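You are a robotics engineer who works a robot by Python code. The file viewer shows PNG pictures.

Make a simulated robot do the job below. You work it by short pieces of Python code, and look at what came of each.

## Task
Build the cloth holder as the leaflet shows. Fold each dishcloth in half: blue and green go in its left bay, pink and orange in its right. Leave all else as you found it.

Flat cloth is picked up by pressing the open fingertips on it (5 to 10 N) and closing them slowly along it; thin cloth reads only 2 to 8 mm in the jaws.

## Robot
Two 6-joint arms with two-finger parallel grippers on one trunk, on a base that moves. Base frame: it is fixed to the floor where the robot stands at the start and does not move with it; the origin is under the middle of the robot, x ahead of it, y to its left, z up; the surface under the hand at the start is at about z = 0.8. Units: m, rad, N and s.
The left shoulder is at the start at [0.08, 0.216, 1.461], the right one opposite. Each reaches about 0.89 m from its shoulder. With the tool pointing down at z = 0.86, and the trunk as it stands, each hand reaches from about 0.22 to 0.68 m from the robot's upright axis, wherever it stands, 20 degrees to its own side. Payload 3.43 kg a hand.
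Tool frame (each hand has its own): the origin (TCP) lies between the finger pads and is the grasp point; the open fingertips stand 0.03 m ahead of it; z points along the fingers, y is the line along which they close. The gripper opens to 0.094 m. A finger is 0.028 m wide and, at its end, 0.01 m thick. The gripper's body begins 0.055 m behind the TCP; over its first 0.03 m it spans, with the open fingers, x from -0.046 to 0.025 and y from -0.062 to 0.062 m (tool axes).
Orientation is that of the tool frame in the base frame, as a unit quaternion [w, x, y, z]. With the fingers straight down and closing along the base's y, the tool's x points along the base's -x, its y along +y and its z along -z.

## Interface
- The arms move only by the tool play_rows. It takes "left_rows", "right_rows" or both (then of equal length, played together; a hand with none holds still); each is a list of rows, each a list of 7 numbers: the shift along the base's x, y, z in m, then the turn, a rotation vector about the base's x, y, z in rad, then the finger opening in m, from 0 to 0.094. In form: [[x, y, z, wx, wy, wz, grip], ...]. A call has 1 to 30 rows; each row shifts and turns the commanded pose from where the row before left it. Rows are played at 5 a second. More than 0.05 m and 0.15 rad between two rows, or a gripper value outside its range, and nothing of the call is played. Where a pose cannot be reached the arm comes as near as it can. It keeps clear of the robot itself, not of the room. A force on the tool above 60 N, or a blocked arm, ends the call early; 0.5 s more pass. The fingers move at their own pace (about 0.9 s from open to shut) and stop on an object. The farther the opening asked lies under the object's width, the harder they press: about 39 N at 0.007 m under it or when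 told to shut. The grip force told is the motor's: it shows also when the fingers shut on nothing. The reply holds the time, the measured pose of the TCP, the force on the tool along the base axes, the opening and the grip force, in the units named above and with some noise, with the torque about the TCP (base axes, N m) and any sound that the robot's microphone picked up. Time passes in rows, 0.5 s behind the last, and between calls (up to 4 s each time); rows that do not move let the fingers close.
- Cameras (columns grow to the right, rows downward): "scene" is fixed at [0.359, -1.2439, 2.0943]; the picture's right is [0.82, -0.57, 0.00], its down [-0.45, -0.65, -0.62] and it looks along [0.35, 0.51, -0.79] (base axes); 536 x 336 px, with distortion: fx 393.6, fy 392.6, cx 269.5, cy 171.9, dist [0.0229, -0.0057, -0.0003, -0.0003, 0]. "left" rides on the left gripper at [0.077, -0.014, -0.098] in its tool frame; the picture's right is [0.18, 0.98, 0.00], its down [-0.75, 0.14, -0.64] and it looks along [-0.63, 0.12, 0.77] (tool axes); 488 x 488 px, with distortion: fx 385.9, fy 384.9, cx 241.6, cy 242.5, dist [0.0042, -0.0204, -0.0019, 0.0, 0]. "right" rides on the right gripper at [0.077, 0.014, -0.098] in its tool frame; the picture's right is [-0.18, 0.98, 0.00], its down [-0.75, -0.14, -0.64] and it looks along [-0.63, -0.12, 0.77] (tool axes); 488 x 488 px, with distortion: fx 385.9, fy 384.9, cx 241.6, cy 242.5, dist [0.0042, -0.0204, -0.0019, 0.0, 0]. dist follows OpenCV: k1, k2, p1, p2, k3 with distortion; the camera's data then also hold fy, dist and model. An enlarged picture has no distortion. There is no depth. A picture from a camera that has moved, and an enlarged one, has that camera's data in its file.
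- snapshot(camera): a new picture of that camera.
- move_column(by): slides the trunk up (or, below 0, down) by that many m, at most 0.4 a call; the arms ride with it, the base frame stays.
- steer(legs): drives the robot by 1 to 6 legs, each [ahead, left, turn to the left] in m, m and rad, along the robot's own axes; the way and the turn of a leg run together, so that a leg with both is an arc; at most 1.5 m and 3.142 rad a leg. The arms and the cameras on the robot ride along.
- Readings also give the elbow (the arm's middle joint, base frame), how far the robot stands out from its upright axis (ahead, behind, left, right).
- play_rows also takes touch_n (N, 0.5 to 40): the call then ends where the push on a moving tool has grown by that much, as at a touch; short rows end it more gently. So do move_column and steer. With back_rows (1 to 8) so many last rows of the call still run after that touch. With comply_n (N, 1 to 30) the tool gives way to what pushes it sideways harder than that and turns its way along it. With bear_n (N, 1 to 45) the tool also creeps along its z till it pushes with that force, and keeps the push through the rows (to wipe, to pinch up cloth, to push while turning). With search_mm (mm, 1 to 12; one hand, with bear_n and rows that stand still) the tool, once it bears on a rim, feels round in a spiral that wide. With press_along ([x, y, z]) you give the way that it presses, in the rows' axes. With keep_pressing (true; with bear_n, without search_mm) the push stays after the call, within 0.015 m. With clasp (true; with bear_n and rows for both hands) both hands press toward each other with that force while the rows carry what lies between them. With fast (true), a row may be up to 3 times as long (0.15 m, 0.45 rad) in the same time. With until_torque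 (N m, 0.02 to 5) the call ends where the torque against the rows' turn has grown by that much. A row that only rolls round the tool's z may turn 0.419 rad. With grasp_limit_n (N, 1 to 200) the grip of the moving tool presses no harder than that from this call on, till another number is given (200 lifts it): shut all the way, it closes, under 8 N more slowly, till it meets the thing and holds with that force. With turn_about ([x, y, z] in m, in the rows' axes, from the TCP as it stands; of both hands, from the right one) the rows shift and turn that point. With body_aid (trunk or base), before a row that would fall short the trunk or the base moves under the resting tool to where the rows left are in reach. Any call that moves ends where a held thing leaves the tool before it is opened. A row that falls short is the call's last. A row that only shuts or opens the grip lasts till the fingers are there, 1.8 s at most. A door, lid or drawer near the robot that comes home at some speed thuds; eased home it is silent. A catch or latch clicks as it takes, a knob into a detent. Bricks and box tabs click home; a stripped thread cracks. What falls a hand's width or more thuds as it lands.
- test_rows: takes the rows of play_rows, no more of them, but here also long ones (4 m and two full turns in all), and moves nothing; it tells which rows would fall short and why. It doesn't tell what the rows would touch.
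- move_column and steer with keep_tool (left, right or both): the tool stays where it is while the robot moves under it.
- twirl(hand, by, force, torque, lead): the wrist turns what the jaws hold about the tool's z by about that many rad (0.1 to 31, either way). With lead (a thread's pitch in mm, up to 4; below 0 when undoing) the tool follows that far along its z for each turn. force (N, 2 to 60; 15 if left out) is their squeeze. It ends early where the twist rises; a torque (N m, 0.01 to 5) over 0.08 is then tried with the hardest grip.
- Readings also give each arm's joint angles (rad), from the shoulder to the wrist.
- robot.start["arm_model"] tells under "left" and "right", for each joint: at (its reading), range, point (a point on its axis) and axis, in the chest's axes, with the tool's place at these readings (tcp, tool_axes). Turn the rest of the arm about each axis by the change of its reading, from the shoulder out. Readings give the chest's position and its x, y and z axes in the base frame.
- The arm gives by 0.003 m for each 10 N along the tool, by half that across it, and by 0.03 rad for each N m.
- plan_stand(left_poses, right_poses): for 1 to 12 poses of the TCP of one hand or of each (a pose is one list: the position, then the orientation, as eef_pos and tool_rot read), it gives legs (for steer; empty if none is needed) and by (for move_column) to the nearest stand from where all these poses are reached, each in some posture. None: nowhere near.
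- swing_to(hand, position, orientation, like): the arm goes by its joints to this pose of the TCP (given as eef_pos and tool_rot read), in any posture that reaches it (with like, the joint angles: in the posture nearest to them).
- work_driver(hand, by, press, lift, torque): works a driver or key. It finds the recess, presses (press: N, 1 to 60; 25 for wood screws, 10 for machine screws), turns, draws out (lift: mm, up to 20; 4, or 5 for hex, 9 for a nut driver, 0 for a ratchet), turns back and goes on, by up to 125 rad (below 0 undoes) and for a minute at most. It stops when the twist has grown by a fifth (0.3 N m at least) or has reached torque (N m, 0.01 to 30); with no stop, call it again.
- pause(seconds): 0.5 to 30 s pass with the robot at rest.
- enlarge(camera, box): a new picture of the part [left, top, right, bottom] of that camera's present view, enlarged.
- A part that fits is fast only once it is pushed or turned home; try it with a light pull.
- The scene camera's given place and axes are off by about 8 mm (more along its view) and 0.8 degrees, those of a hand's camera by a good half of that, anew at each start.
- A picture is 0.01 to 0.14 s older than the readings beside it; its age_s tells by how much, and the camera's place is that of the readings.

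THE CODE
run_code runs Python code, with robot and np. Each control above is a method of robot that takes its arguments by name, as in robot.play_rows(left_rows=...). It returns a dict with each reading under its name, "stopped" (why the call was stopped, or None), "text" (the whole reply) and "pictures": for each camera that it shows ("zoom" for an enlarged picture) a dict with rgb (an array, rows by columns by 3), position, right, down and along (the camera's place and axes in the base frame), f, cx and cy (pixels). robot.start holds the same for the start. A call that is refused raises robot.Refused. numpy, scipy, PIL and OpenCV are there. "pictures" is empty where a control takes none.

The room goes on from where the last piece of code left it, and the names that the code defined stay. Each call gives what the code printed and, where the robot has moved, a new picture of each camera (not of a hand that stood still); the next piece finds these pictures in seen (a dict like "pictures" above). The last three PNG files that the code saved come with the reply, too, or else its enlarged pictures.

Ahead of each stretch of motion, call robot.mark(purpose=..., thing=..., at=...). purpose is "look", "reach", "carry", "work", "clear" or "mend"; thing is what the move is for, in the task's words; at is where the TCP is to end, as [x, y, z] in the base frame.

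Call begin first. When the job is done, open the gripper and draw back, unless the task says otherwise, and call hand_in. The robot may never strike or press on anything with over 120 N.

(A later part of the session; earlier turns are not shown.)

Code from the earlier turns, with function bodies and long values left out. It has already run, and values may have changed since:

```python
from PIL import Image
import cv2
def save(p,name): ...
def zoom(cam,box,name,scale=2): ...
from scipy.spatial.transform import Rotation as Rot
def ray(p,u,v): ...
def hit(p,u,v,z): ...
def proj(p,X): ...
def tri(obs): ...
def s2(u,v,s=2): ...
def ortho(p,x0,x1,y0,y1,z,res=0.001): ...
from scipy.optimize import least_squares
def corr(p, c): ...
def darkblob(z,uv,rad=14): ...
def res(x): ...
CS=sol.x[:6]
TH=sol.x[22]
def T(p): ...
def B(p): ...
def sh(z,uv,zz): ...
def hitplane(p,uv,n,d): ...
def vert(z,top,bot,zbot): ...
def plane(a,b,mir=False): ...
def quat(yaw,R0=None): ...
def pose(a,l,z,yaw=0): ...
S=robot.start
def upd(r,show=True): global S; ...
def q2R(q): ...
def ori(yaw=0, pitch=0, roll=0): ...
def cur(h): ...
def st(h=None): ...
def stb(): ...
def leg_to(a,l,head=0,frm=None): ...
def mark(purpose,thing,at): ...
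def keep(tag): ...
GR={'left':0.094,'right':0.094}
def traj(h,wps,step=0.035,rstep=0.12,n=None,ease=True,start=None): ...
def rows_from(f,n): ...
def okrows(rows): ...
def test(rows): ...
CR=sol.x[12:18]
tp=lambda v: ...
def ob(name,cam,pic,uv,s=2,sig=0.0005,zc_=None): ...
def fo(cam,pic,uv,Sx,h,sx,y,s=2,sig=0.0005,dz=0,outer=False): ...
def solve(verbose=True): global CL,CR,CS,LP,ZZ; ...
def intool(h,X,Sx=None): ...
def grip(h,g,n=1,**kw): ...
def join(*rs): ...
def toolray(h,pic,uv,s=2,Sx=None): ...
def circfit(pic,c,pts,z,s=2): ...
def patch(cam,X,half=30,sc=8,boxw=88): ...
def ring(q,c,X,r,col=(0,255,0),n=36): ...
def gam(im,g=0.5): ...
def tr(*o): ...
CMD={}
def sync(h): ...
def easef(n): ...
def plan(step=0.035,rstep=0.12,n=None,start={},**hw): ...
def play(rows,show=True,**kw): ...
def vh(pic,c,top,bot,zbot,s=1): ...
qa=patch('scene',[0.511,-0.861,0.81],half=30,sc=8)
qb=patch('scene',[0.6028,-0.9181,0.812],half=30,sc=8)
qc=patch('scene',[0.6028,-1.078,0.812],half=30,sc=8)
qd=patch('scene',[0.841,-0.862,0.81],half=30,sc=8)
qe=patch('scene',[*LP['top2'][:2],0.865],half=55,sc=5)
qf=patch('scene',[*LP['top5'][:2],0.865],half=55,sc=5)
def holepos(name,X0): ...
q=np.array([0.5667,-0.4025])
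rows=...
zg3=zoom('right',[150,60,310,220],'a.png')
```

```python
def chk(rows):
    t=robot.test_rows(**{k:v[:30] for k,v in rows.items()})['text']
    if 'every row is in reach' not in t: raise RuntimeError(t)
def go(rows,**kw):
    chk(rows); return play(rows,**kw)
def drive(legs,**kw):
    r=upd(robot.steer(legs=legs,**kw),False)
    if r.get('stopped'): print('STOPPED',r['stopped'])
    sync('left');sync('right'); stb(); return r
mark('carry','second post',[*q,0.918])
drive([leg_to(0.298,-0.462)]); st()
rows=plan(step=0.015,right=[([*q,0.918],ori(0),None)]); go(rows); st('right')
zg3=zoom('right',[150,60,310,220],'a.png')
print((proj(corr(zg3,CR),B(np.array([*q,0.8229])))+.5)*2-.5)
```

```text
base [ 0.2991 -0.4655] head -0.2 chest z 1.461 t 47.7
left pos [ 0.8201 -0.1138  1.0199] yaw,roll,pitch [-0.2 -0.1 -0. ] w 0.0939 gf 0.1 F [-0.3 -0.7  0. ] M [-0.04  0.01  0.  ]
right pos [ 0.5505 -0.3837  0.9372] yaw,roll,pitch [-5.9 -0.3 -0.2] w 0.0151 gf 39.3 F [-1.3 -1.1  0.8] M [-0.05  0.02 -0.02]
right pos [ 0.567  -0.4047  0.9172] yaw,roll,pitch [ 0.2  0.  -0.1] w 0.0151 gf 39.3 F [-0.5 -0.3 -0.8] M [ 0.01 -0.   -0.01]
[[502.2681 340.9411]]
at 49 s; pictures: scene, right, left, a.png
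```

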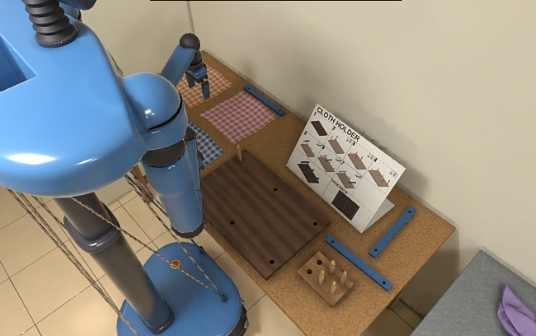

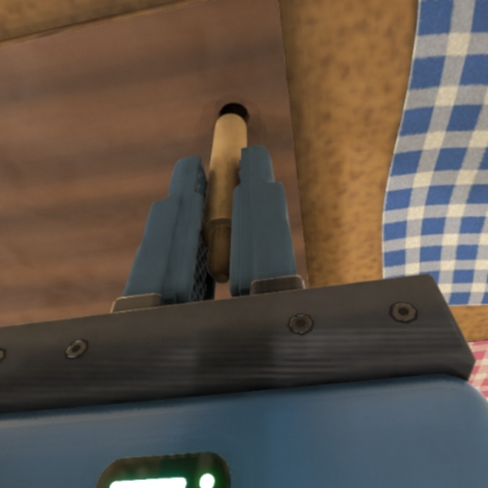

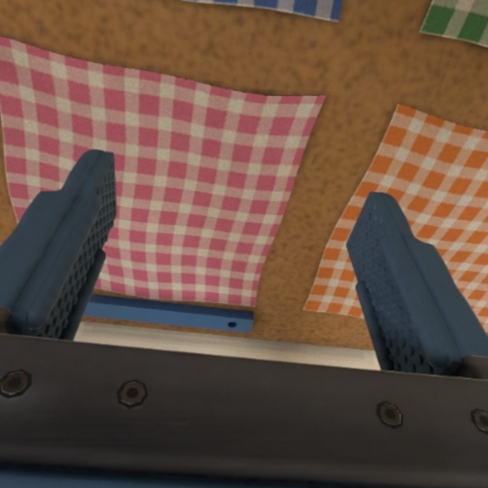

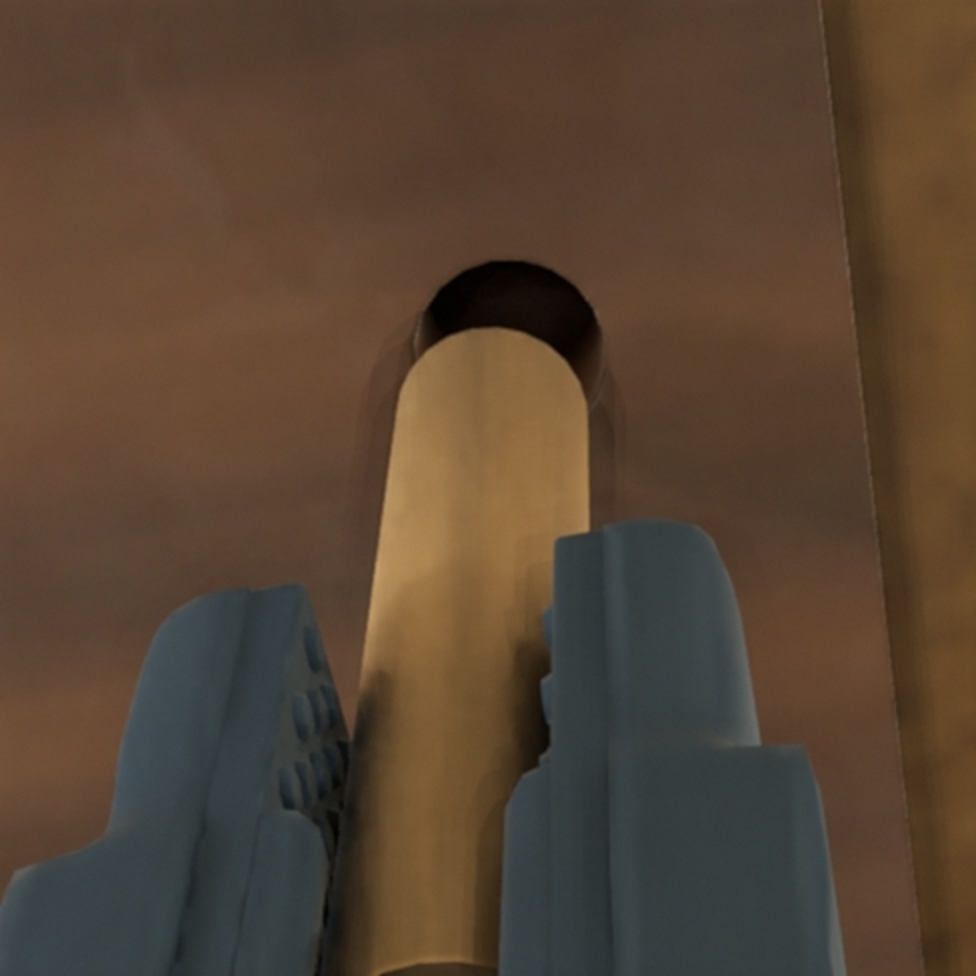

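```python
def cf(P,r0=None):
    P=np.array(P)
    if r0: s=least_squares(lambda x:np.linalg.norm(P-x[:2],axis=1)-r0,P.mean(0)+np.array([0.004,0])); return np.r_[s.x,r0]
    return least_squares(lambda x:np.linalg.norm(P-x[:2],axis=1)-x[2],[*P.mean(0),0.008]).x
p,R=cur('right')
h=circfit(zg3,CR,[(415,350),(430,302),(465,270),(510,260),(555,271),(590,305),(603,350),(597,390)],0.8229)
pb=circfit(zg3,CR,[(399,400),(415,362),(450,335),(493,326),(535,337),(570,365),(588,405)],p[2]-0.080)
print(h,pb,h-pb,p)
d=(h-pb)[:2]
tg=CMD['right'][0][:2]+d
mark('work','second post',[*tg,0.888])
rows=plan(step=0.005,right=[([*tg,0.911],None,None),([*tg,0.882],None,None)])
r=go(rows,touch_n=6); st('right')
zg4=zoom('right',[130,100,330,300],'b.png')
```

```text
[ 0.568  -0.4021  0.0083] [ 0.5675 -0.4033  0.008 ] [0.0005 0.0012 0.0003] [ 0.567  -0.4047  0.9172]
STOPPED stopped in row 6 (right hand): the force on the tool changed by as much as was asked; the commanded pose now lies on the row's line, as far along as the tool got
right pos [ 0.5663 -0.4033  0.9058] yaw,roll,pitch [ 0.   0.  -0.2] w 0.0151 gf 38.7 F [ 0.1  0.5 -0.6] M [ 0.02  0.03 -0.01]
at 51 s; pictures: scene, right, b.png
```

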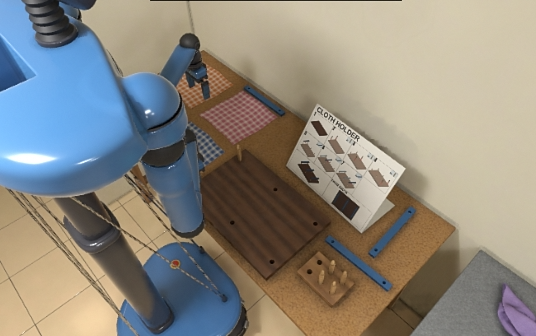

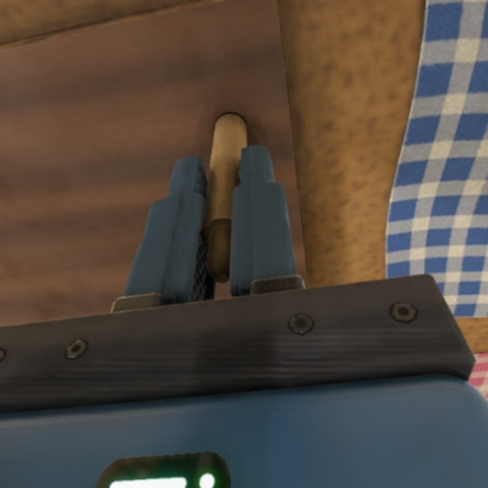

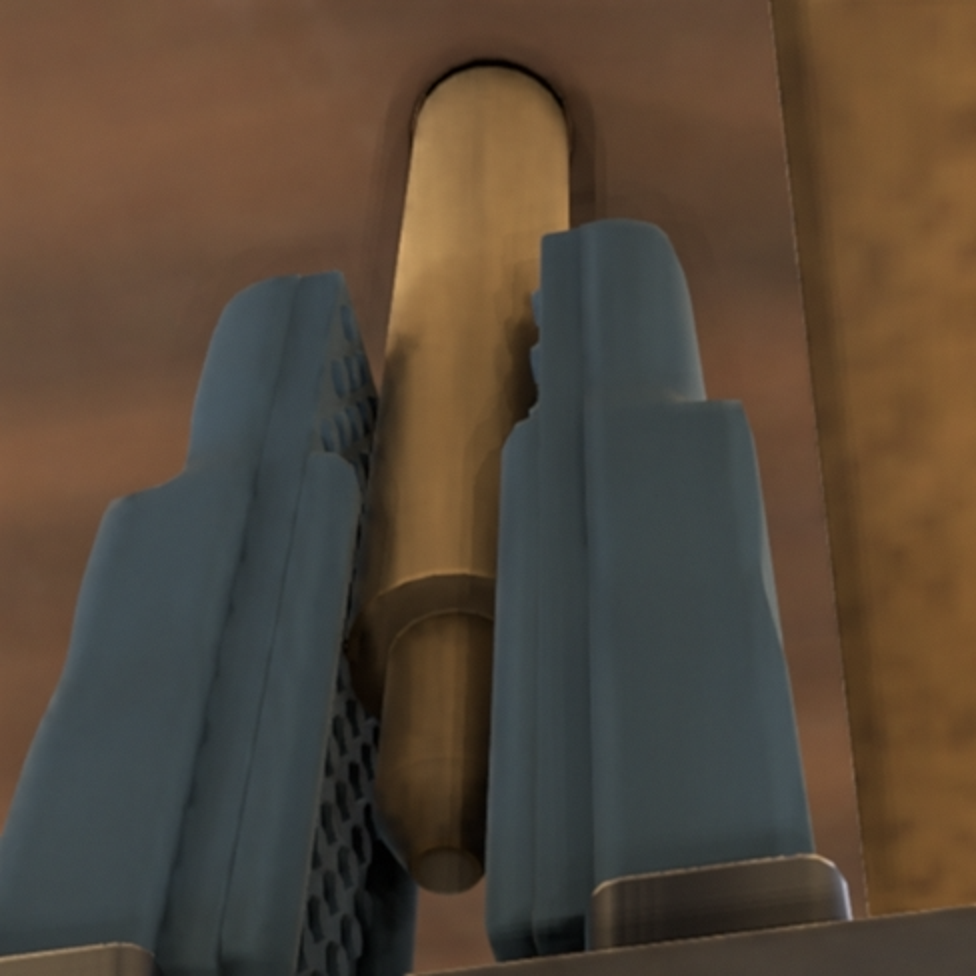

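```python
r=play({'right_rows':[[0,0,0,0,0,0,0.0]]*7},bear_n=25); st('right'); print(S['right_mean force'])
zg4=zoom('right',[130,100,330,300],'b.png')
```

```text
right pos [ 0.5666 -0.4016  0.8892] yaw,roll,pitch [-0.1 -0.1 -0.1] w 0.0151 gf 38.8 F [-2.6 -3.  24.6] M [-0.24  0.15  0.04]
[-1.0, -1.84, 11.55]
at 52 s; pictures: scene, right, b.png
```

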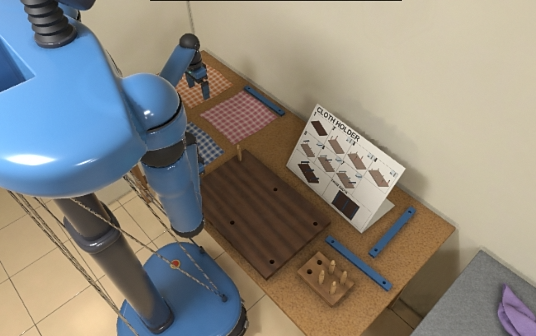

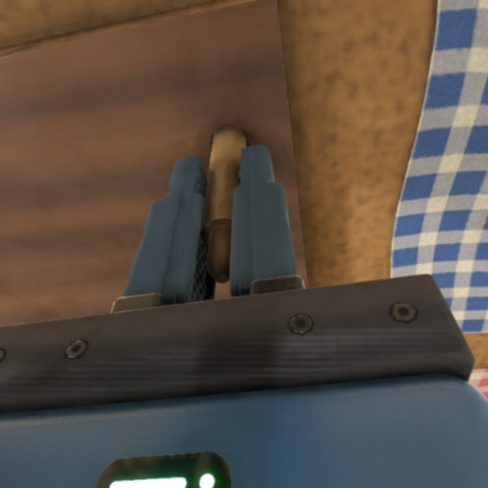

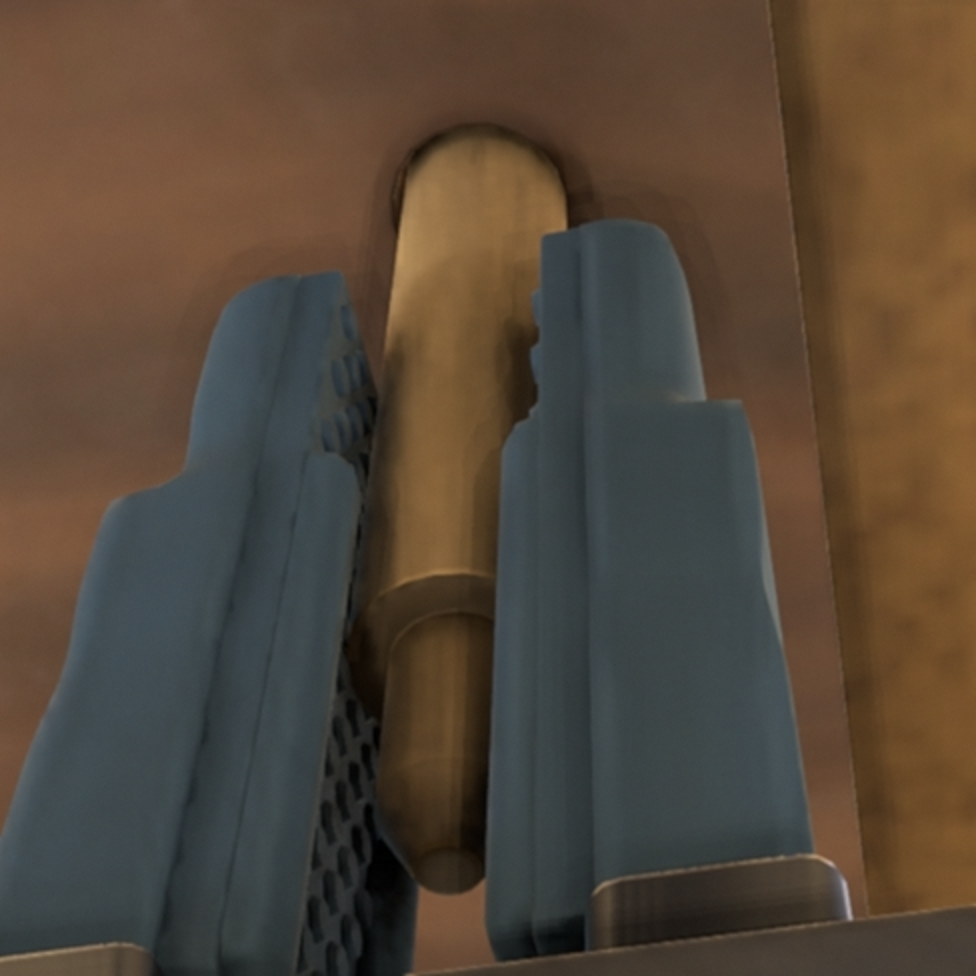

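```python
r=play({'right_rows':[[0,0,0.005,0,0,0,0.0]]*2+[[0,0,0.003,0,0,0,0.0]]+[[0,0,0,0,0,0,0.0]]*3}); st('right'); print(S['right_mean force'])
```

```text
right pos [ 0.5668 -0.4025  0.8918] yaw,roll,pitch [ 0.   0.1 -0.2] w 0.0151 gf 39.4 F [-0.2 -0.6 -0.6] M [0.02 0.08 0.  ]
[-0.42, -0.41, -0.3]
at 53 s; pictures: scene, right
```

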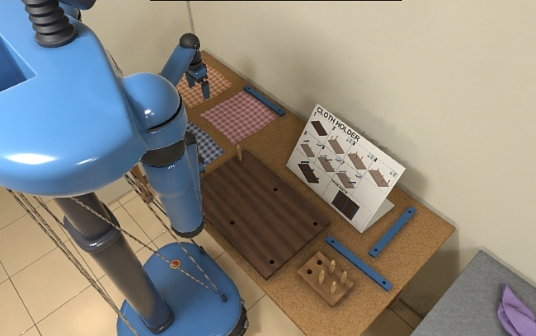

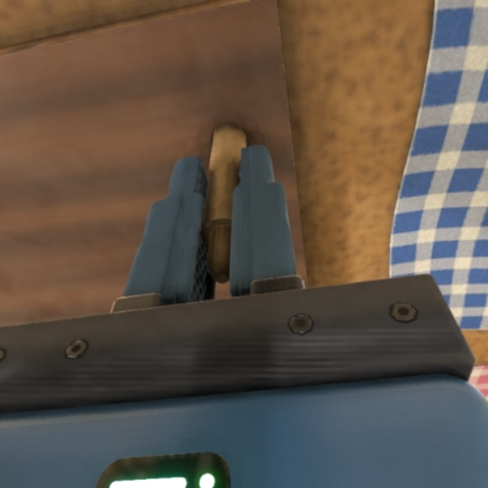

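```python
sync('right'); CMD['right']=(CMD['right'][0],ori(0))
r=play({'right_rows':[[0,0,-0.004,0,0,0,0.0],[0,0,-0.002,0,0,0,0.0],[0,0,0,0,0,0,0.0]]}); st('right')
def release_up(thing,dz=0.003):
    p,R=CMD['right']; mark('clear',thing,[p[0],p[1],0.96])
    play({'right_rows':[[0,0,dz,0,0,0,0.04]]+[[0,0,0,0,0,0,0.04]]})
def fetch(i,thing,via):
    q=LP['top%d'%i][:2]; p,R=CMD['right']
    rows=plan(step=0.045,right=[([p[0],p[1],0.94],ori(0),0.04)]+via+[([q[0],q[1]+0.025,0.968],ori(-43),None),([*q,0.935],ori(-45),None),([*q,0.888],None,0.04)])
    mark('reach',thing,[*q,0.888]); go(rows); st('right')
    z=zoom('right',[120,30,380,290],'a.png',1)
    grip('right',0.0); st('right')
def carry(hole,thing,via):
    p,R=CMD['right']; q=np.array(hole)
    rows=plan(step=0.04,right=[([p[0],p[1],0.925],None,None)]+via+[([q[0]-0.002,q[1]-0.03,0.936],ori(-3),None),([*q,0.917],ori(0),None)])
    mark('carry',thing,[*q,0.917]); go(rows); st('right')
    return zoom('right',[150,60,310,220],'b.png')
release_up('second post'); st('right')
p=CMD['right'][0]
fetch(2,'third post',[([p[0]+0.005,p[1]-0.04,0.968],ori(-3),None)])
zg3=carry([0.7864,-0.6188],'third post',[([0.636,-0.955,0.944],ori(-42),None)])
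```

```text
right pos [ 0.5666 -0.402   0.8894] yaw,roll,pitch [ 0.   0.1 -0.1] w 0.0151 gf 38.9 F [-0.1 -0.8  5.3] M [-0.07  0.03  0.  ]
right pos [ 0.5671 -0.4017  0.8891] yaw,roll,pitch [ 0.   0.  -0.1] w 0.0397 gf 0.1 F [ 0.1  0.2 -0.1] M [-0.01 -0.01 -0.03]
right pos [ 0.6315 -0.9976  0.8883] yaw,roll,pitch [-45.3  -0.1  -0.1] w 0.0397 gf 0.1 F [-0.8  1.2  0. ] M [-0.01  0.    0.01]
right pos [ 0.6318 -0.998   0.8881] yaw,roll,pitch [-45.3  -0.1  -0.1] w 0.015 gf 39.4 F [-0.8  0.6 -0.7] M [ 0.01 -0.    0.  ]
right pos [ 0.7868 -0.6183  0.9186] yaw,roll,pitch [-0.1  0.4 -0.1] w 0.015 gf 38.6 F [ 0.2  0.5 -0.6] M [0.03 0.04 0.03]
at 63 s; pictures: scene, right, a.png, b.png
```

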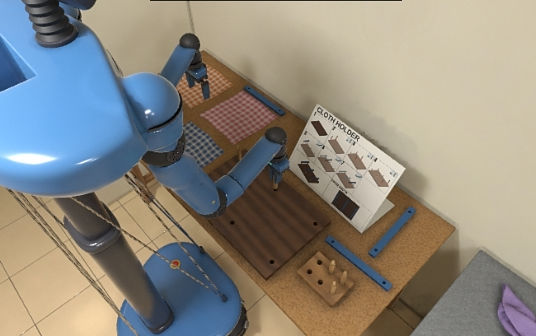

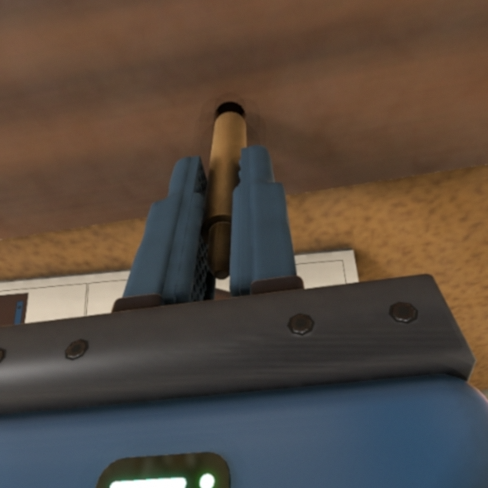

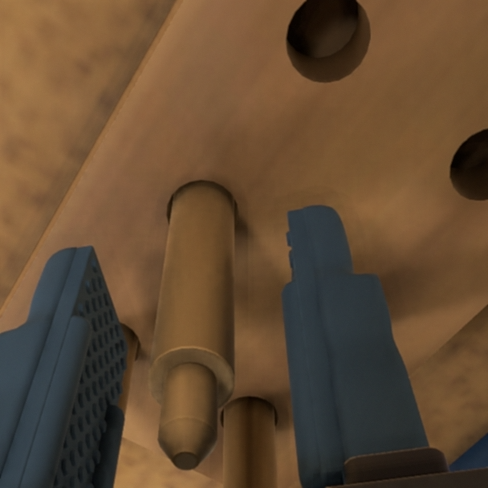

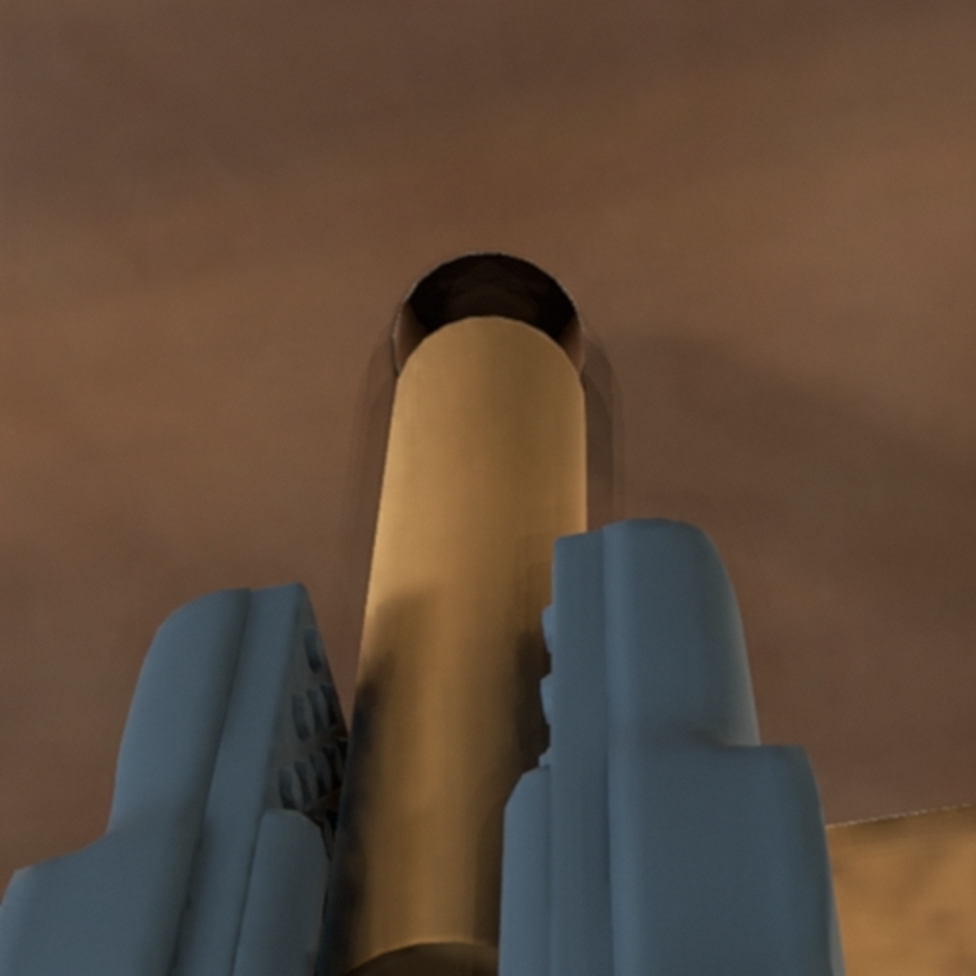

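```python
def offs(z,hp,pp):
    p,R=cur('right')
    h=circfit(z,CR,hp,0.8229); pb=circfit(z,CR,pp,p[2]-0.0800); print('hole',h,'post',pb,'d',h-pb); return (h-pb)[:2]
def insert(d,thing):
    p,R=CMD['right']; tg=p[:2]+d
    mark('work',thing,[*tg,0.889])
    dv=B(np.array([*d,-0.006]))
    go({'right_rows':[[*map(float,dv),0,0,0,0.0],[0,0,-0.003,0,0,0,0.0]]})
    play({'right_rows':[[0,0,0,0,0,0,0.0]]*8},bear_n=20); st('right')
    CMD['right']=(CMD['right'][0],R)
    return zoom('right',[130,100,330,300],'c.png',1)
d=offs(zg3,[(395,345),(408,298),(445,263),(488,252),(530,262),(568,292),(585,340)],[(396,385),(412,352),(445,326),(487,316),(530,326),(565,352),(584,392)])
z=insert(d,'third post')
```

```text
hole [ 0.7859 -0.6178  0.0083] post [ 0.7849 -0.6175  0.0079] d [ 0.001  -0.0004  0.0004]
right pos [ 0.7868 -0.618   0.8895] yaw,roll,pitch [-0.1  0.  -0.3] w 0.015 gf 38.6 F [-5.4 -0.1 20.5] M [-0.    0.31 -0.01]
at 66 s; pictures: scene, right, c.png
```

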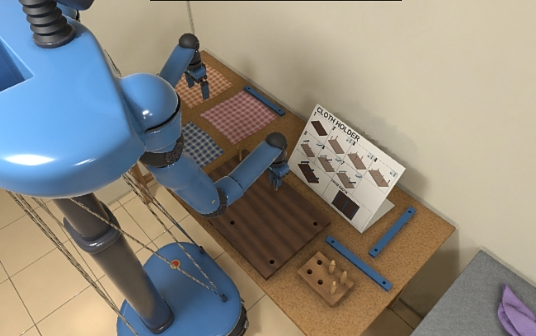

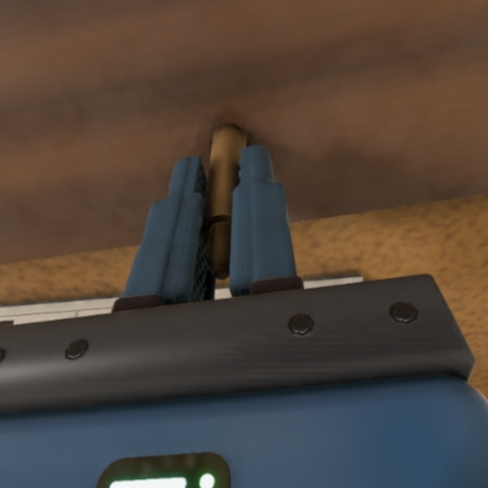

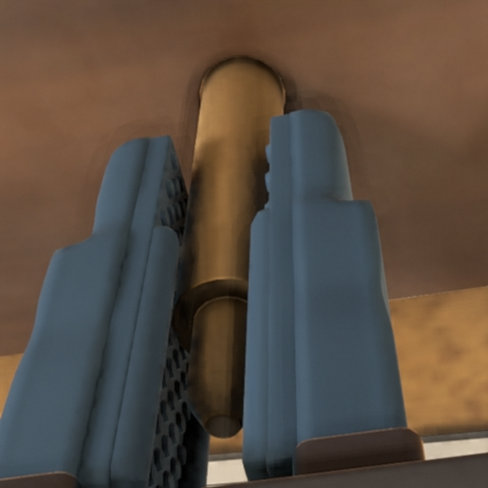

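```python
def release_up(thing,dz=0.007):
    p,R=CMD['right']; mark('clear',thing,[p[0],p[1],0.96])
    play({'right_rows':[[0,0,dz,0,0,0,0.04]]+[[0,0,0,0,0,0,0.04]]})
    CMD['right']=(cur('right')[0],R)
release_up('third post'); st('right')
p=CMD['right'][0]
fetch(3,'fourth post',[([p[0]-0.005,p[1]-0.04,0.968],ori(-3),None)])
zg3=carry([0.5660,-0.6178],'fourth post',[([0.678,-0.955,0.944],ori(-42),None)])
```

```text
right pos [ 0.7874 -0.6201  0.8904] yaw,roll,pitch [0.  0.1 0.1] w 0.0399 gf 0.0 F [-0.2  0.9 -0.3] M [ 0.01 -0.01  0.05]
right pos [ 0.6799 -0.9967  0.8867] yaw,roll,pitch [-44.9   0.2   0.1] w 0.0399 gf 0.1 F [-0.9 -1.   0.8] M [ 0.01 -0.   -0.02]
right pos [ 0.682  -0.9966  0.886 ] yaw,roll,pitch [-45.    0.3   0.3] w 0.0148 gf 39.4 F [-1.2 -0.3 -0.6] M [0.04 0.01 0.02]
right pos [ 0.5669 -0.6163  0.9157] yaw,roll,pitch [-0.3  0.2 -0.1] w 0.0148 gf 39.1 F [-0.6  0.3  0.2] M [ 0.01 -0.03 -0.02]
at 74 s; pictures: scene, right, a.png, b.png
```

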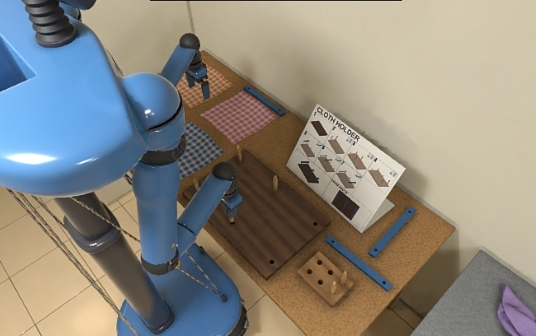

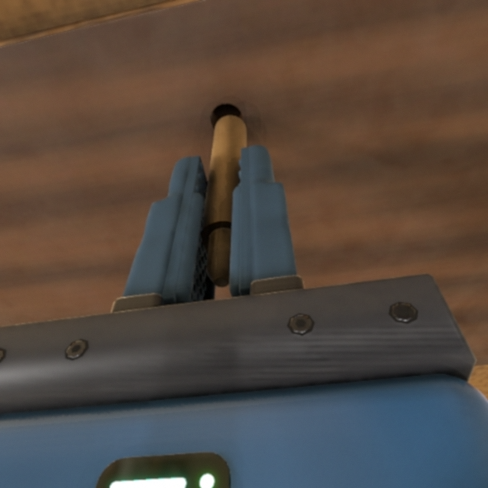

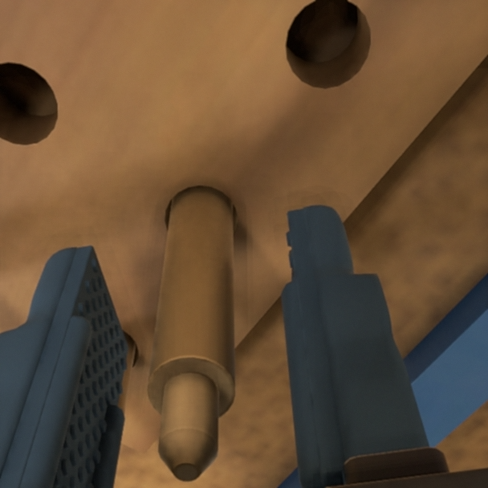

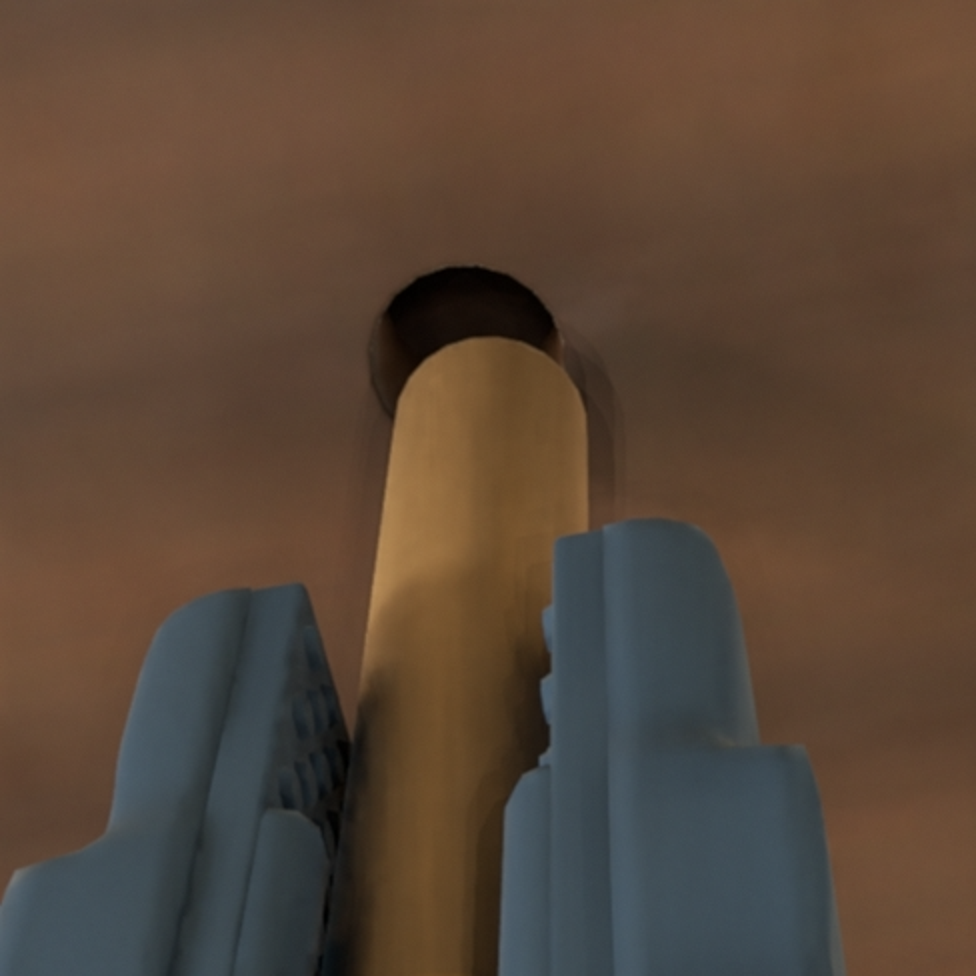

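```python
def offs(z,hp,pp,zg=0.888):
    p,R=cur('right')
    h=circfit(z,CR,hp,0.8229); pb=circfit(z,CR,pp,p[2]-0.0800+(0.888-zg)); print('hole',h,'post',pb,'d',h-pb); return (h-pb)[:2]
d=offs(zg3,[(370,360),(383,315),(420,279),(465,266),(510,277),(545,307),(562,345),(378,398)],[(396,405),(412,373),(445,346),(490,336),(532,346),(568,373),(587,412)],0.886)
z=insert(d,'fourth post')
```

```text
hole [ 0.5686 -0.6178  0.0084] post [ 0.5687 -0.6156  0.008 ] d [-0.     -0.0023  0.0004]
right pos [ 0.5666 -0.6192  0.8871] yaw,roll,pitch [ 0.3  0.2 -0.2] w 0.0148 gf 39.3 F [-2.9 -0.8 20.5] M [-0.    0.25  0.02]
at 77 s; pictures: scene, right, c.png
```

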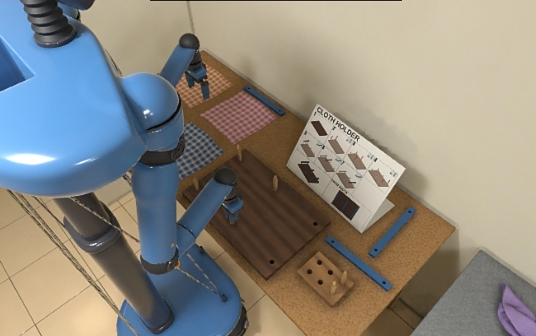

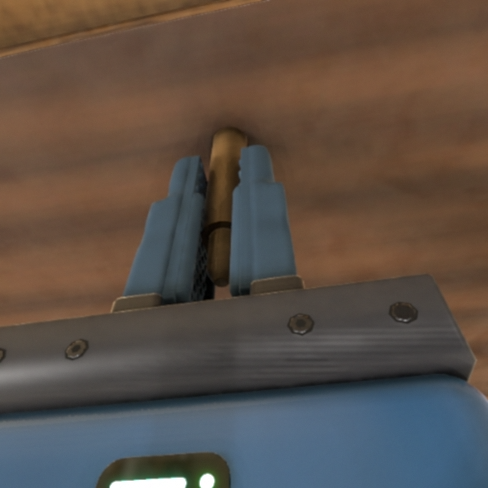

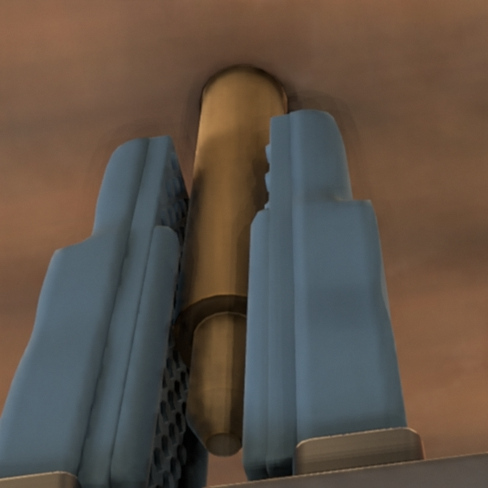

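```python
release_up('fourth post'); st('right')
p=CMD['right'][0]
fetch(5,'fifth post',[([p[0]+0.008,p[1]-0.04,0.968],ori(-3),None)]); zgr=cur('right')[0][2]
zg3=carry([0.7858,-0.8340],'fifth post',[([0.688,-1.01,0.944],ori(-40),None)])
```

```text
right pos [ 0.5669 -0.6192  0.8868] yaw,roll,pitch [ 0.3  0.1 -0.2] w 0.0398 gf 0.0 F [ 0.1 -0.3  0.5] M [-0.01 -0.01  0.03]
right pos [ 0.6808 -1.0475  0.8875] yaw,roll,pitch [-44.9   0.2   0.1] w 0.0398 gf 0.1 F [-0.5  0.3  0.3] M [ 0.    0.01 -0.01]
right pos [ 0.681  -1.0475  0.8871] yaw,roll,pitch [-44.9   0.2   0.1] w 0.015 gf 38.9 F [-0.4 -0.6 -0.2] M [0.   0.01 0.  ]
right pos [ 0.7853 -0.8337  0.9188] yaw,roll,pitch [0.  0.1 0. ] w 0.015 gf 38.9 F [ 0.4  0.2 -0.2] M [-0.02 -0.07  0.01]
at 84 s; pictures: scene, right, a.png, b.png
```

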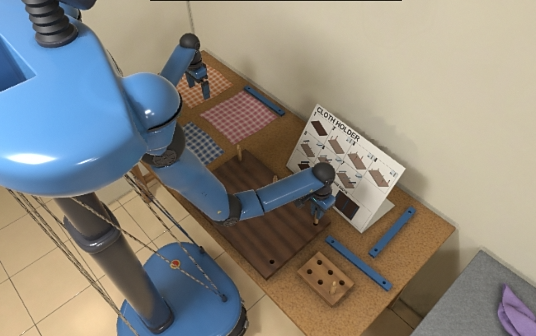

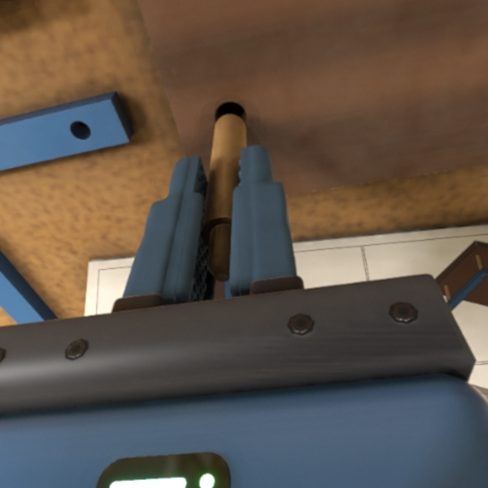

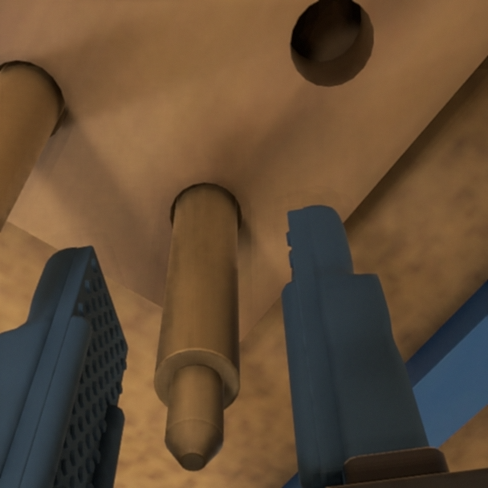

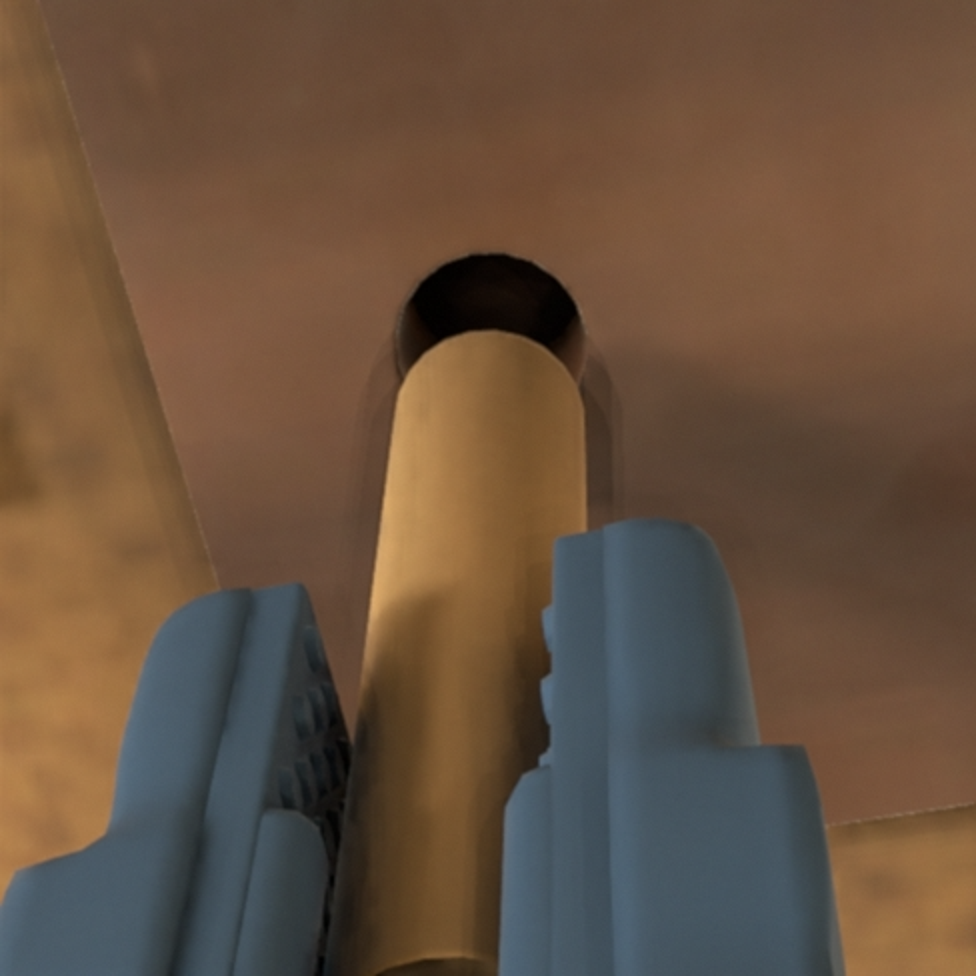

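```python
keep('Rf'); zA=zoom('right',[0,60,160,220],'c.png'); PA=seen['right']
d=offs(zg3,[(395,345),(408,298),(445,264),(490,253),(532,263),(568,293),(586,340)],[(395,400),(412,365),(445,340),(488,330),(530,340),(565,366),(585,405)],zgr)
z=insert(d,'fifth post')
assert cur('right')[0][2]<zgr+0.003
release_up('fifth post'); st('right')
p=CMD['right'][0]
fetch(4,'sixth post',[([p[0]-0.02,p[1]-0.03,0.968],ori(-6),None)]); zgr=cur('right')[0][2]
zg3=carry([0.5660,-0.8338],'sixth post',[([0.624,-1.01,0.944],ori(-40),None)])
```

```text
hole [ 0.786  -0.8335  0.0084] post [ 0.7856 -0.8332  0.008 ] d [ 0.0004 -0.0003  0.0004]
right pos [ 0.7849 -0.833   0.8907] yaw,roll,pitch [ 0.   0.  -0.1] w 0.015 gf 39.1 F [-4.4  1.1 18.9] M [0.08 0.33 0.02]
Traceback (most recent call last):
  File "code52", line 4, in <module>
    assert cur('right')[0][2]<zgr+0.003
           ^^^^^^^^^^^^^^^^^^^^^^^^^^^^
AssertionError
at 87 s; pictures: scene, right, c.png
```

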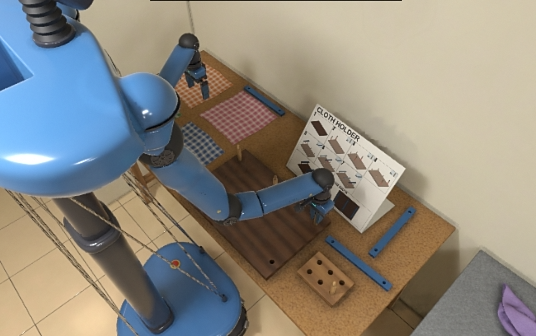

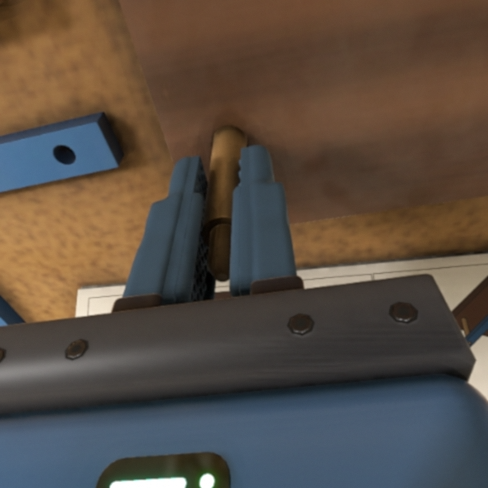

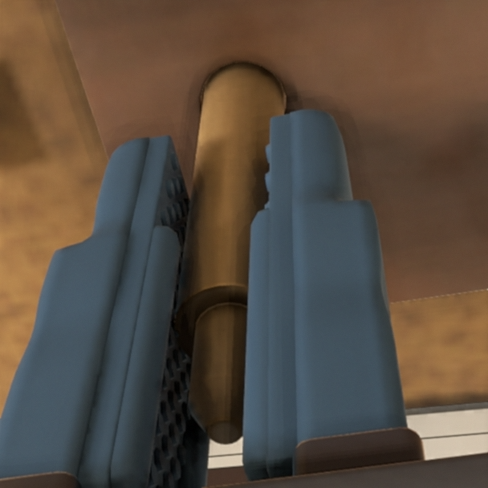

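```python
release_up('fifth post'); st('right')
p=CMD['right'][0]
fetch(4,'sixth post',[([p[0]-0.02,p[1]-0.03,0.968],ori(-6),None)]); zgr=cur('right')[0][2]
zg3=carry([0.5660,-0.8338],'sixth post',[([0.624,-1.01,0.944],ori(-40),None)])
```

```text
right pos [ 0.7862 -0.8358  0.8898] yaw,roll,pitch [ 0.   0.  -0.1] w 0.0397 gf 0.2 F [-0.3  0.5  0.1] M [ 0.03 -0.05  0.02]
right pos [ 0.6312 -1.0455  0.8874] yaw,roll,pitch [-45.    0.1  -0.2] w 0.0397 gf 0.0 F [-0.1 -0.9 -0.2] M [ 0.01  0.01 -0.02]
right pos [ 0.6316 -1.0457  0.8869] yaw,roll,pitch [-45.    0.1  -0.2] w 0.0146 gf 38.8 F [-0.5  0.6  0. ] M [-0.01  0.03  0.  ]
Traceback (most recent call last):
  File "code53", line 4, in <module>
    zg3=carry([0.5660,-0.8338],'sixth post',[([0.624,-1.01,0.944],ori(-40),None)])
  File "code47", line 15, in carry
    mark('carry',thing,[*q,0.917]); go(rows); st('right')
                                    ~~^^^^^^
  File "code43", line 5, in go
    chk(rows); return play(rows,**kw)
    ~~~^^^^^^
  File "code43", line 3, in chk
    if 'every row is in reach' not in t: raise RuntimeError(t)
                                         ^^^^^^^^^^^^^^^^^^^^^
RuntimeError: right hand would fall short: row 9, 10, 11 (row 9: the arm would meet the robot's body; short by 0.016 m and 0.052 rad; no clear posture reaches the last pose from here; it does with the base 0.0 m ahead and 0.1 to the left; it does with the tool turned by [-0.209, 0.157, 0.0] rad about the base axes; with body_aid the robot looks for a place from which the rows are in reach)
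at 92 s; pictures: scene, right, a.png
```

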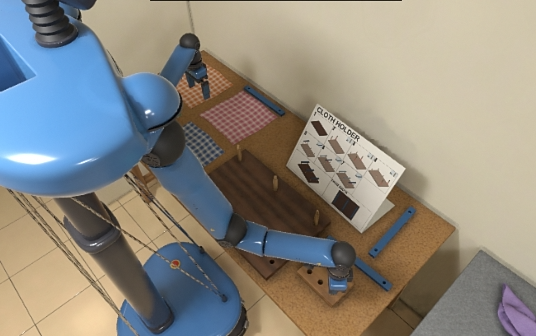

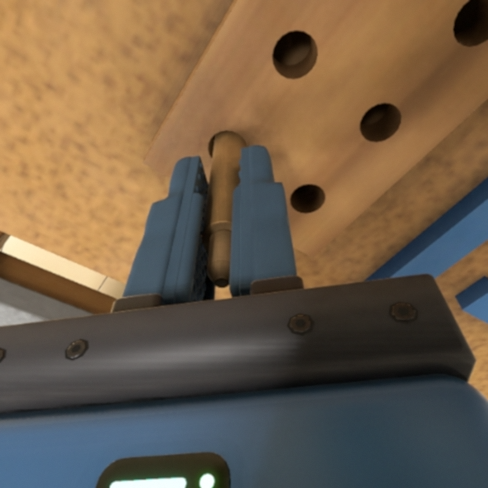

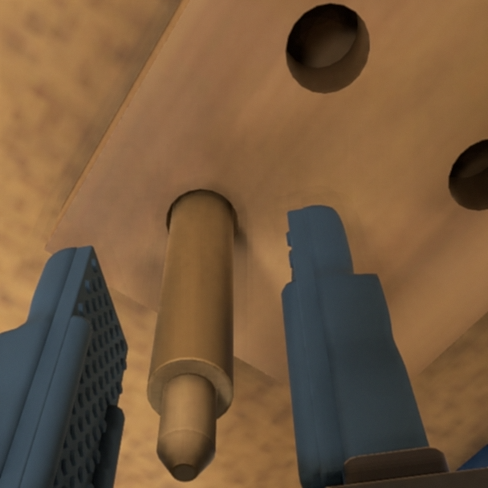

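```python
def curbase():
    b=S['robot x, y, heading']; return np.array([*T(np.array(b[:2])),np.degrees(b[2]-TH),S['chest position'][2]])
def virt(stand,p,R):
    c=curbase(); Rz=Rot.from_euler('z',c[2]-stand[2],degrees=True)
    v=np.array(p,float)-np.array([stand[0],stand[1],stand[3]])
    return Rz.apply(v)+np.array([c[0],c[1],c[3]]),Rz*R
def vtest(stand,verbose=True,**hp):
    rows={}
    for h,poses in hp.items():
        a=CMD[h]; rr=[]
        for p,R in poses:
            b=virt(stand,p,R); rr.append([*map(float,B(b[0]-a[0])),*map(float,(b[1]*a[1].inv()).as_rotvec()),GR[h]]); a=b
        rows[h+'_rows']=rr
    t=robot.test_rows(**rows)['text']
    return t
for stand in [(0.30,-0.62,0,1.46),(0.33,-0.63,0,1.46),(0.35,-0.64,0,1.46)]:
    print(stand)
    print(' Rn',vtest(stand,right=[([0.62,-0.85,0.94],ori(0)),([0.566,-0.834,0.93],ori(0)),([0.566,-0.834,0.878],ori(0)),([0.566,-0.834,0.965],ori(0))])[:200])
    print(' A,L',vtest(stand,right=[([0.786,-1.032,0.9],ori(-90)),([0.786,-1.032,0.83],ori(-90)),([0.786,-1.032,0.965],ori(-90)),([0.72,-0.8,0.965],ori(-40)),([0.677,-0.402,0.965],ori(0)),([0.677,-0.402,0.915],ori(0))])[:200])
    print(' B',vtest(stand,right=[([0.977,-1.044,0.9],ori(0)),([0.977,-1.044,0.83],ori(0))])[:300])
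```

```text
(0.3, -0.62, 0, 1.46)
 Rn every row is in reach
 A,L every row is in reach
 B right hand would fall short: row 1, 2 (row 1: the arm is stretched; short by 0.071 m and 0.157 rad; the last pose is in reach with the trunk moved by -0.2 m; with body_aid the robot looks for a place from which the rows are in reach)
(0.33, -0.63, 0, 1.46)
 Rn every row is in reach
 A,L right hand would fall short: row 5, 6 (row 5: the arm would meet the other arm; short by 0.05 m and 0.087 rad; no clear posture reaches the last pose from here; it does with the base 0.0 m ahead and 0
 B right hand would fall short: row 1, 2 (row 1: the arm is stretched; short by 0.025 m and 0.052 rad; the last pose is in reach with the trunk moved by -0.1 m; with body_aid the robot looks for a place from which the rows are in reach)
(0.35, -0.64, 0, 1.46)
 Rn every row is in reach
 A,L right hand would fall short: row 5, 6 (row 5: the arm would meet the other arm; short by 0.07 m and 0.122 rad; no clear posture reaches the last pose from here; it does with the base 0.0 m ahead and 0
 B right hand would fall short: row 2 (row 2: the arm is stretched; short by 0.059 m and 0.0 rad; the last pose is in reach with the trunk moved by -0.2 m; with body_aid the robot looks for a place from which the rows are in reach)
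at 92 s; pictures: scene
```

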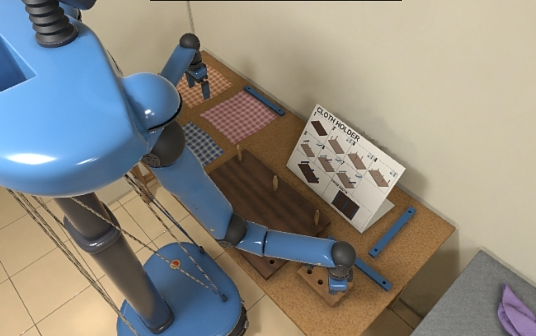

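```python
zb4=zoom('scene',[40,170,300,336],'a.png')
zl4=zoom('left',[70,230,280,440],'b.png')
stand=(0.362,-0.33,0,1.46)
print(' Rn',vtest(stand,right=[([0.66,-0.88,0.94],ori(-30)),([0.566,-0.834,0.93],ori(-30)),([0.566,-0.834,0.878],ori(-30)),([0.566,-0.834,0.965],ori(-30))])[:300])
print(' L',vtest(stand,left=[([0.8,-0.3,0.965],ori(-40)),([0.677,-0.402,0.965],ori(0)),([0.677,-0.402,0.915],ori(0))])[:300])
```

```text
Rn every row is in reach
 L every row is in reach
at 92 s; pictures: scene, a.png, b.png
```

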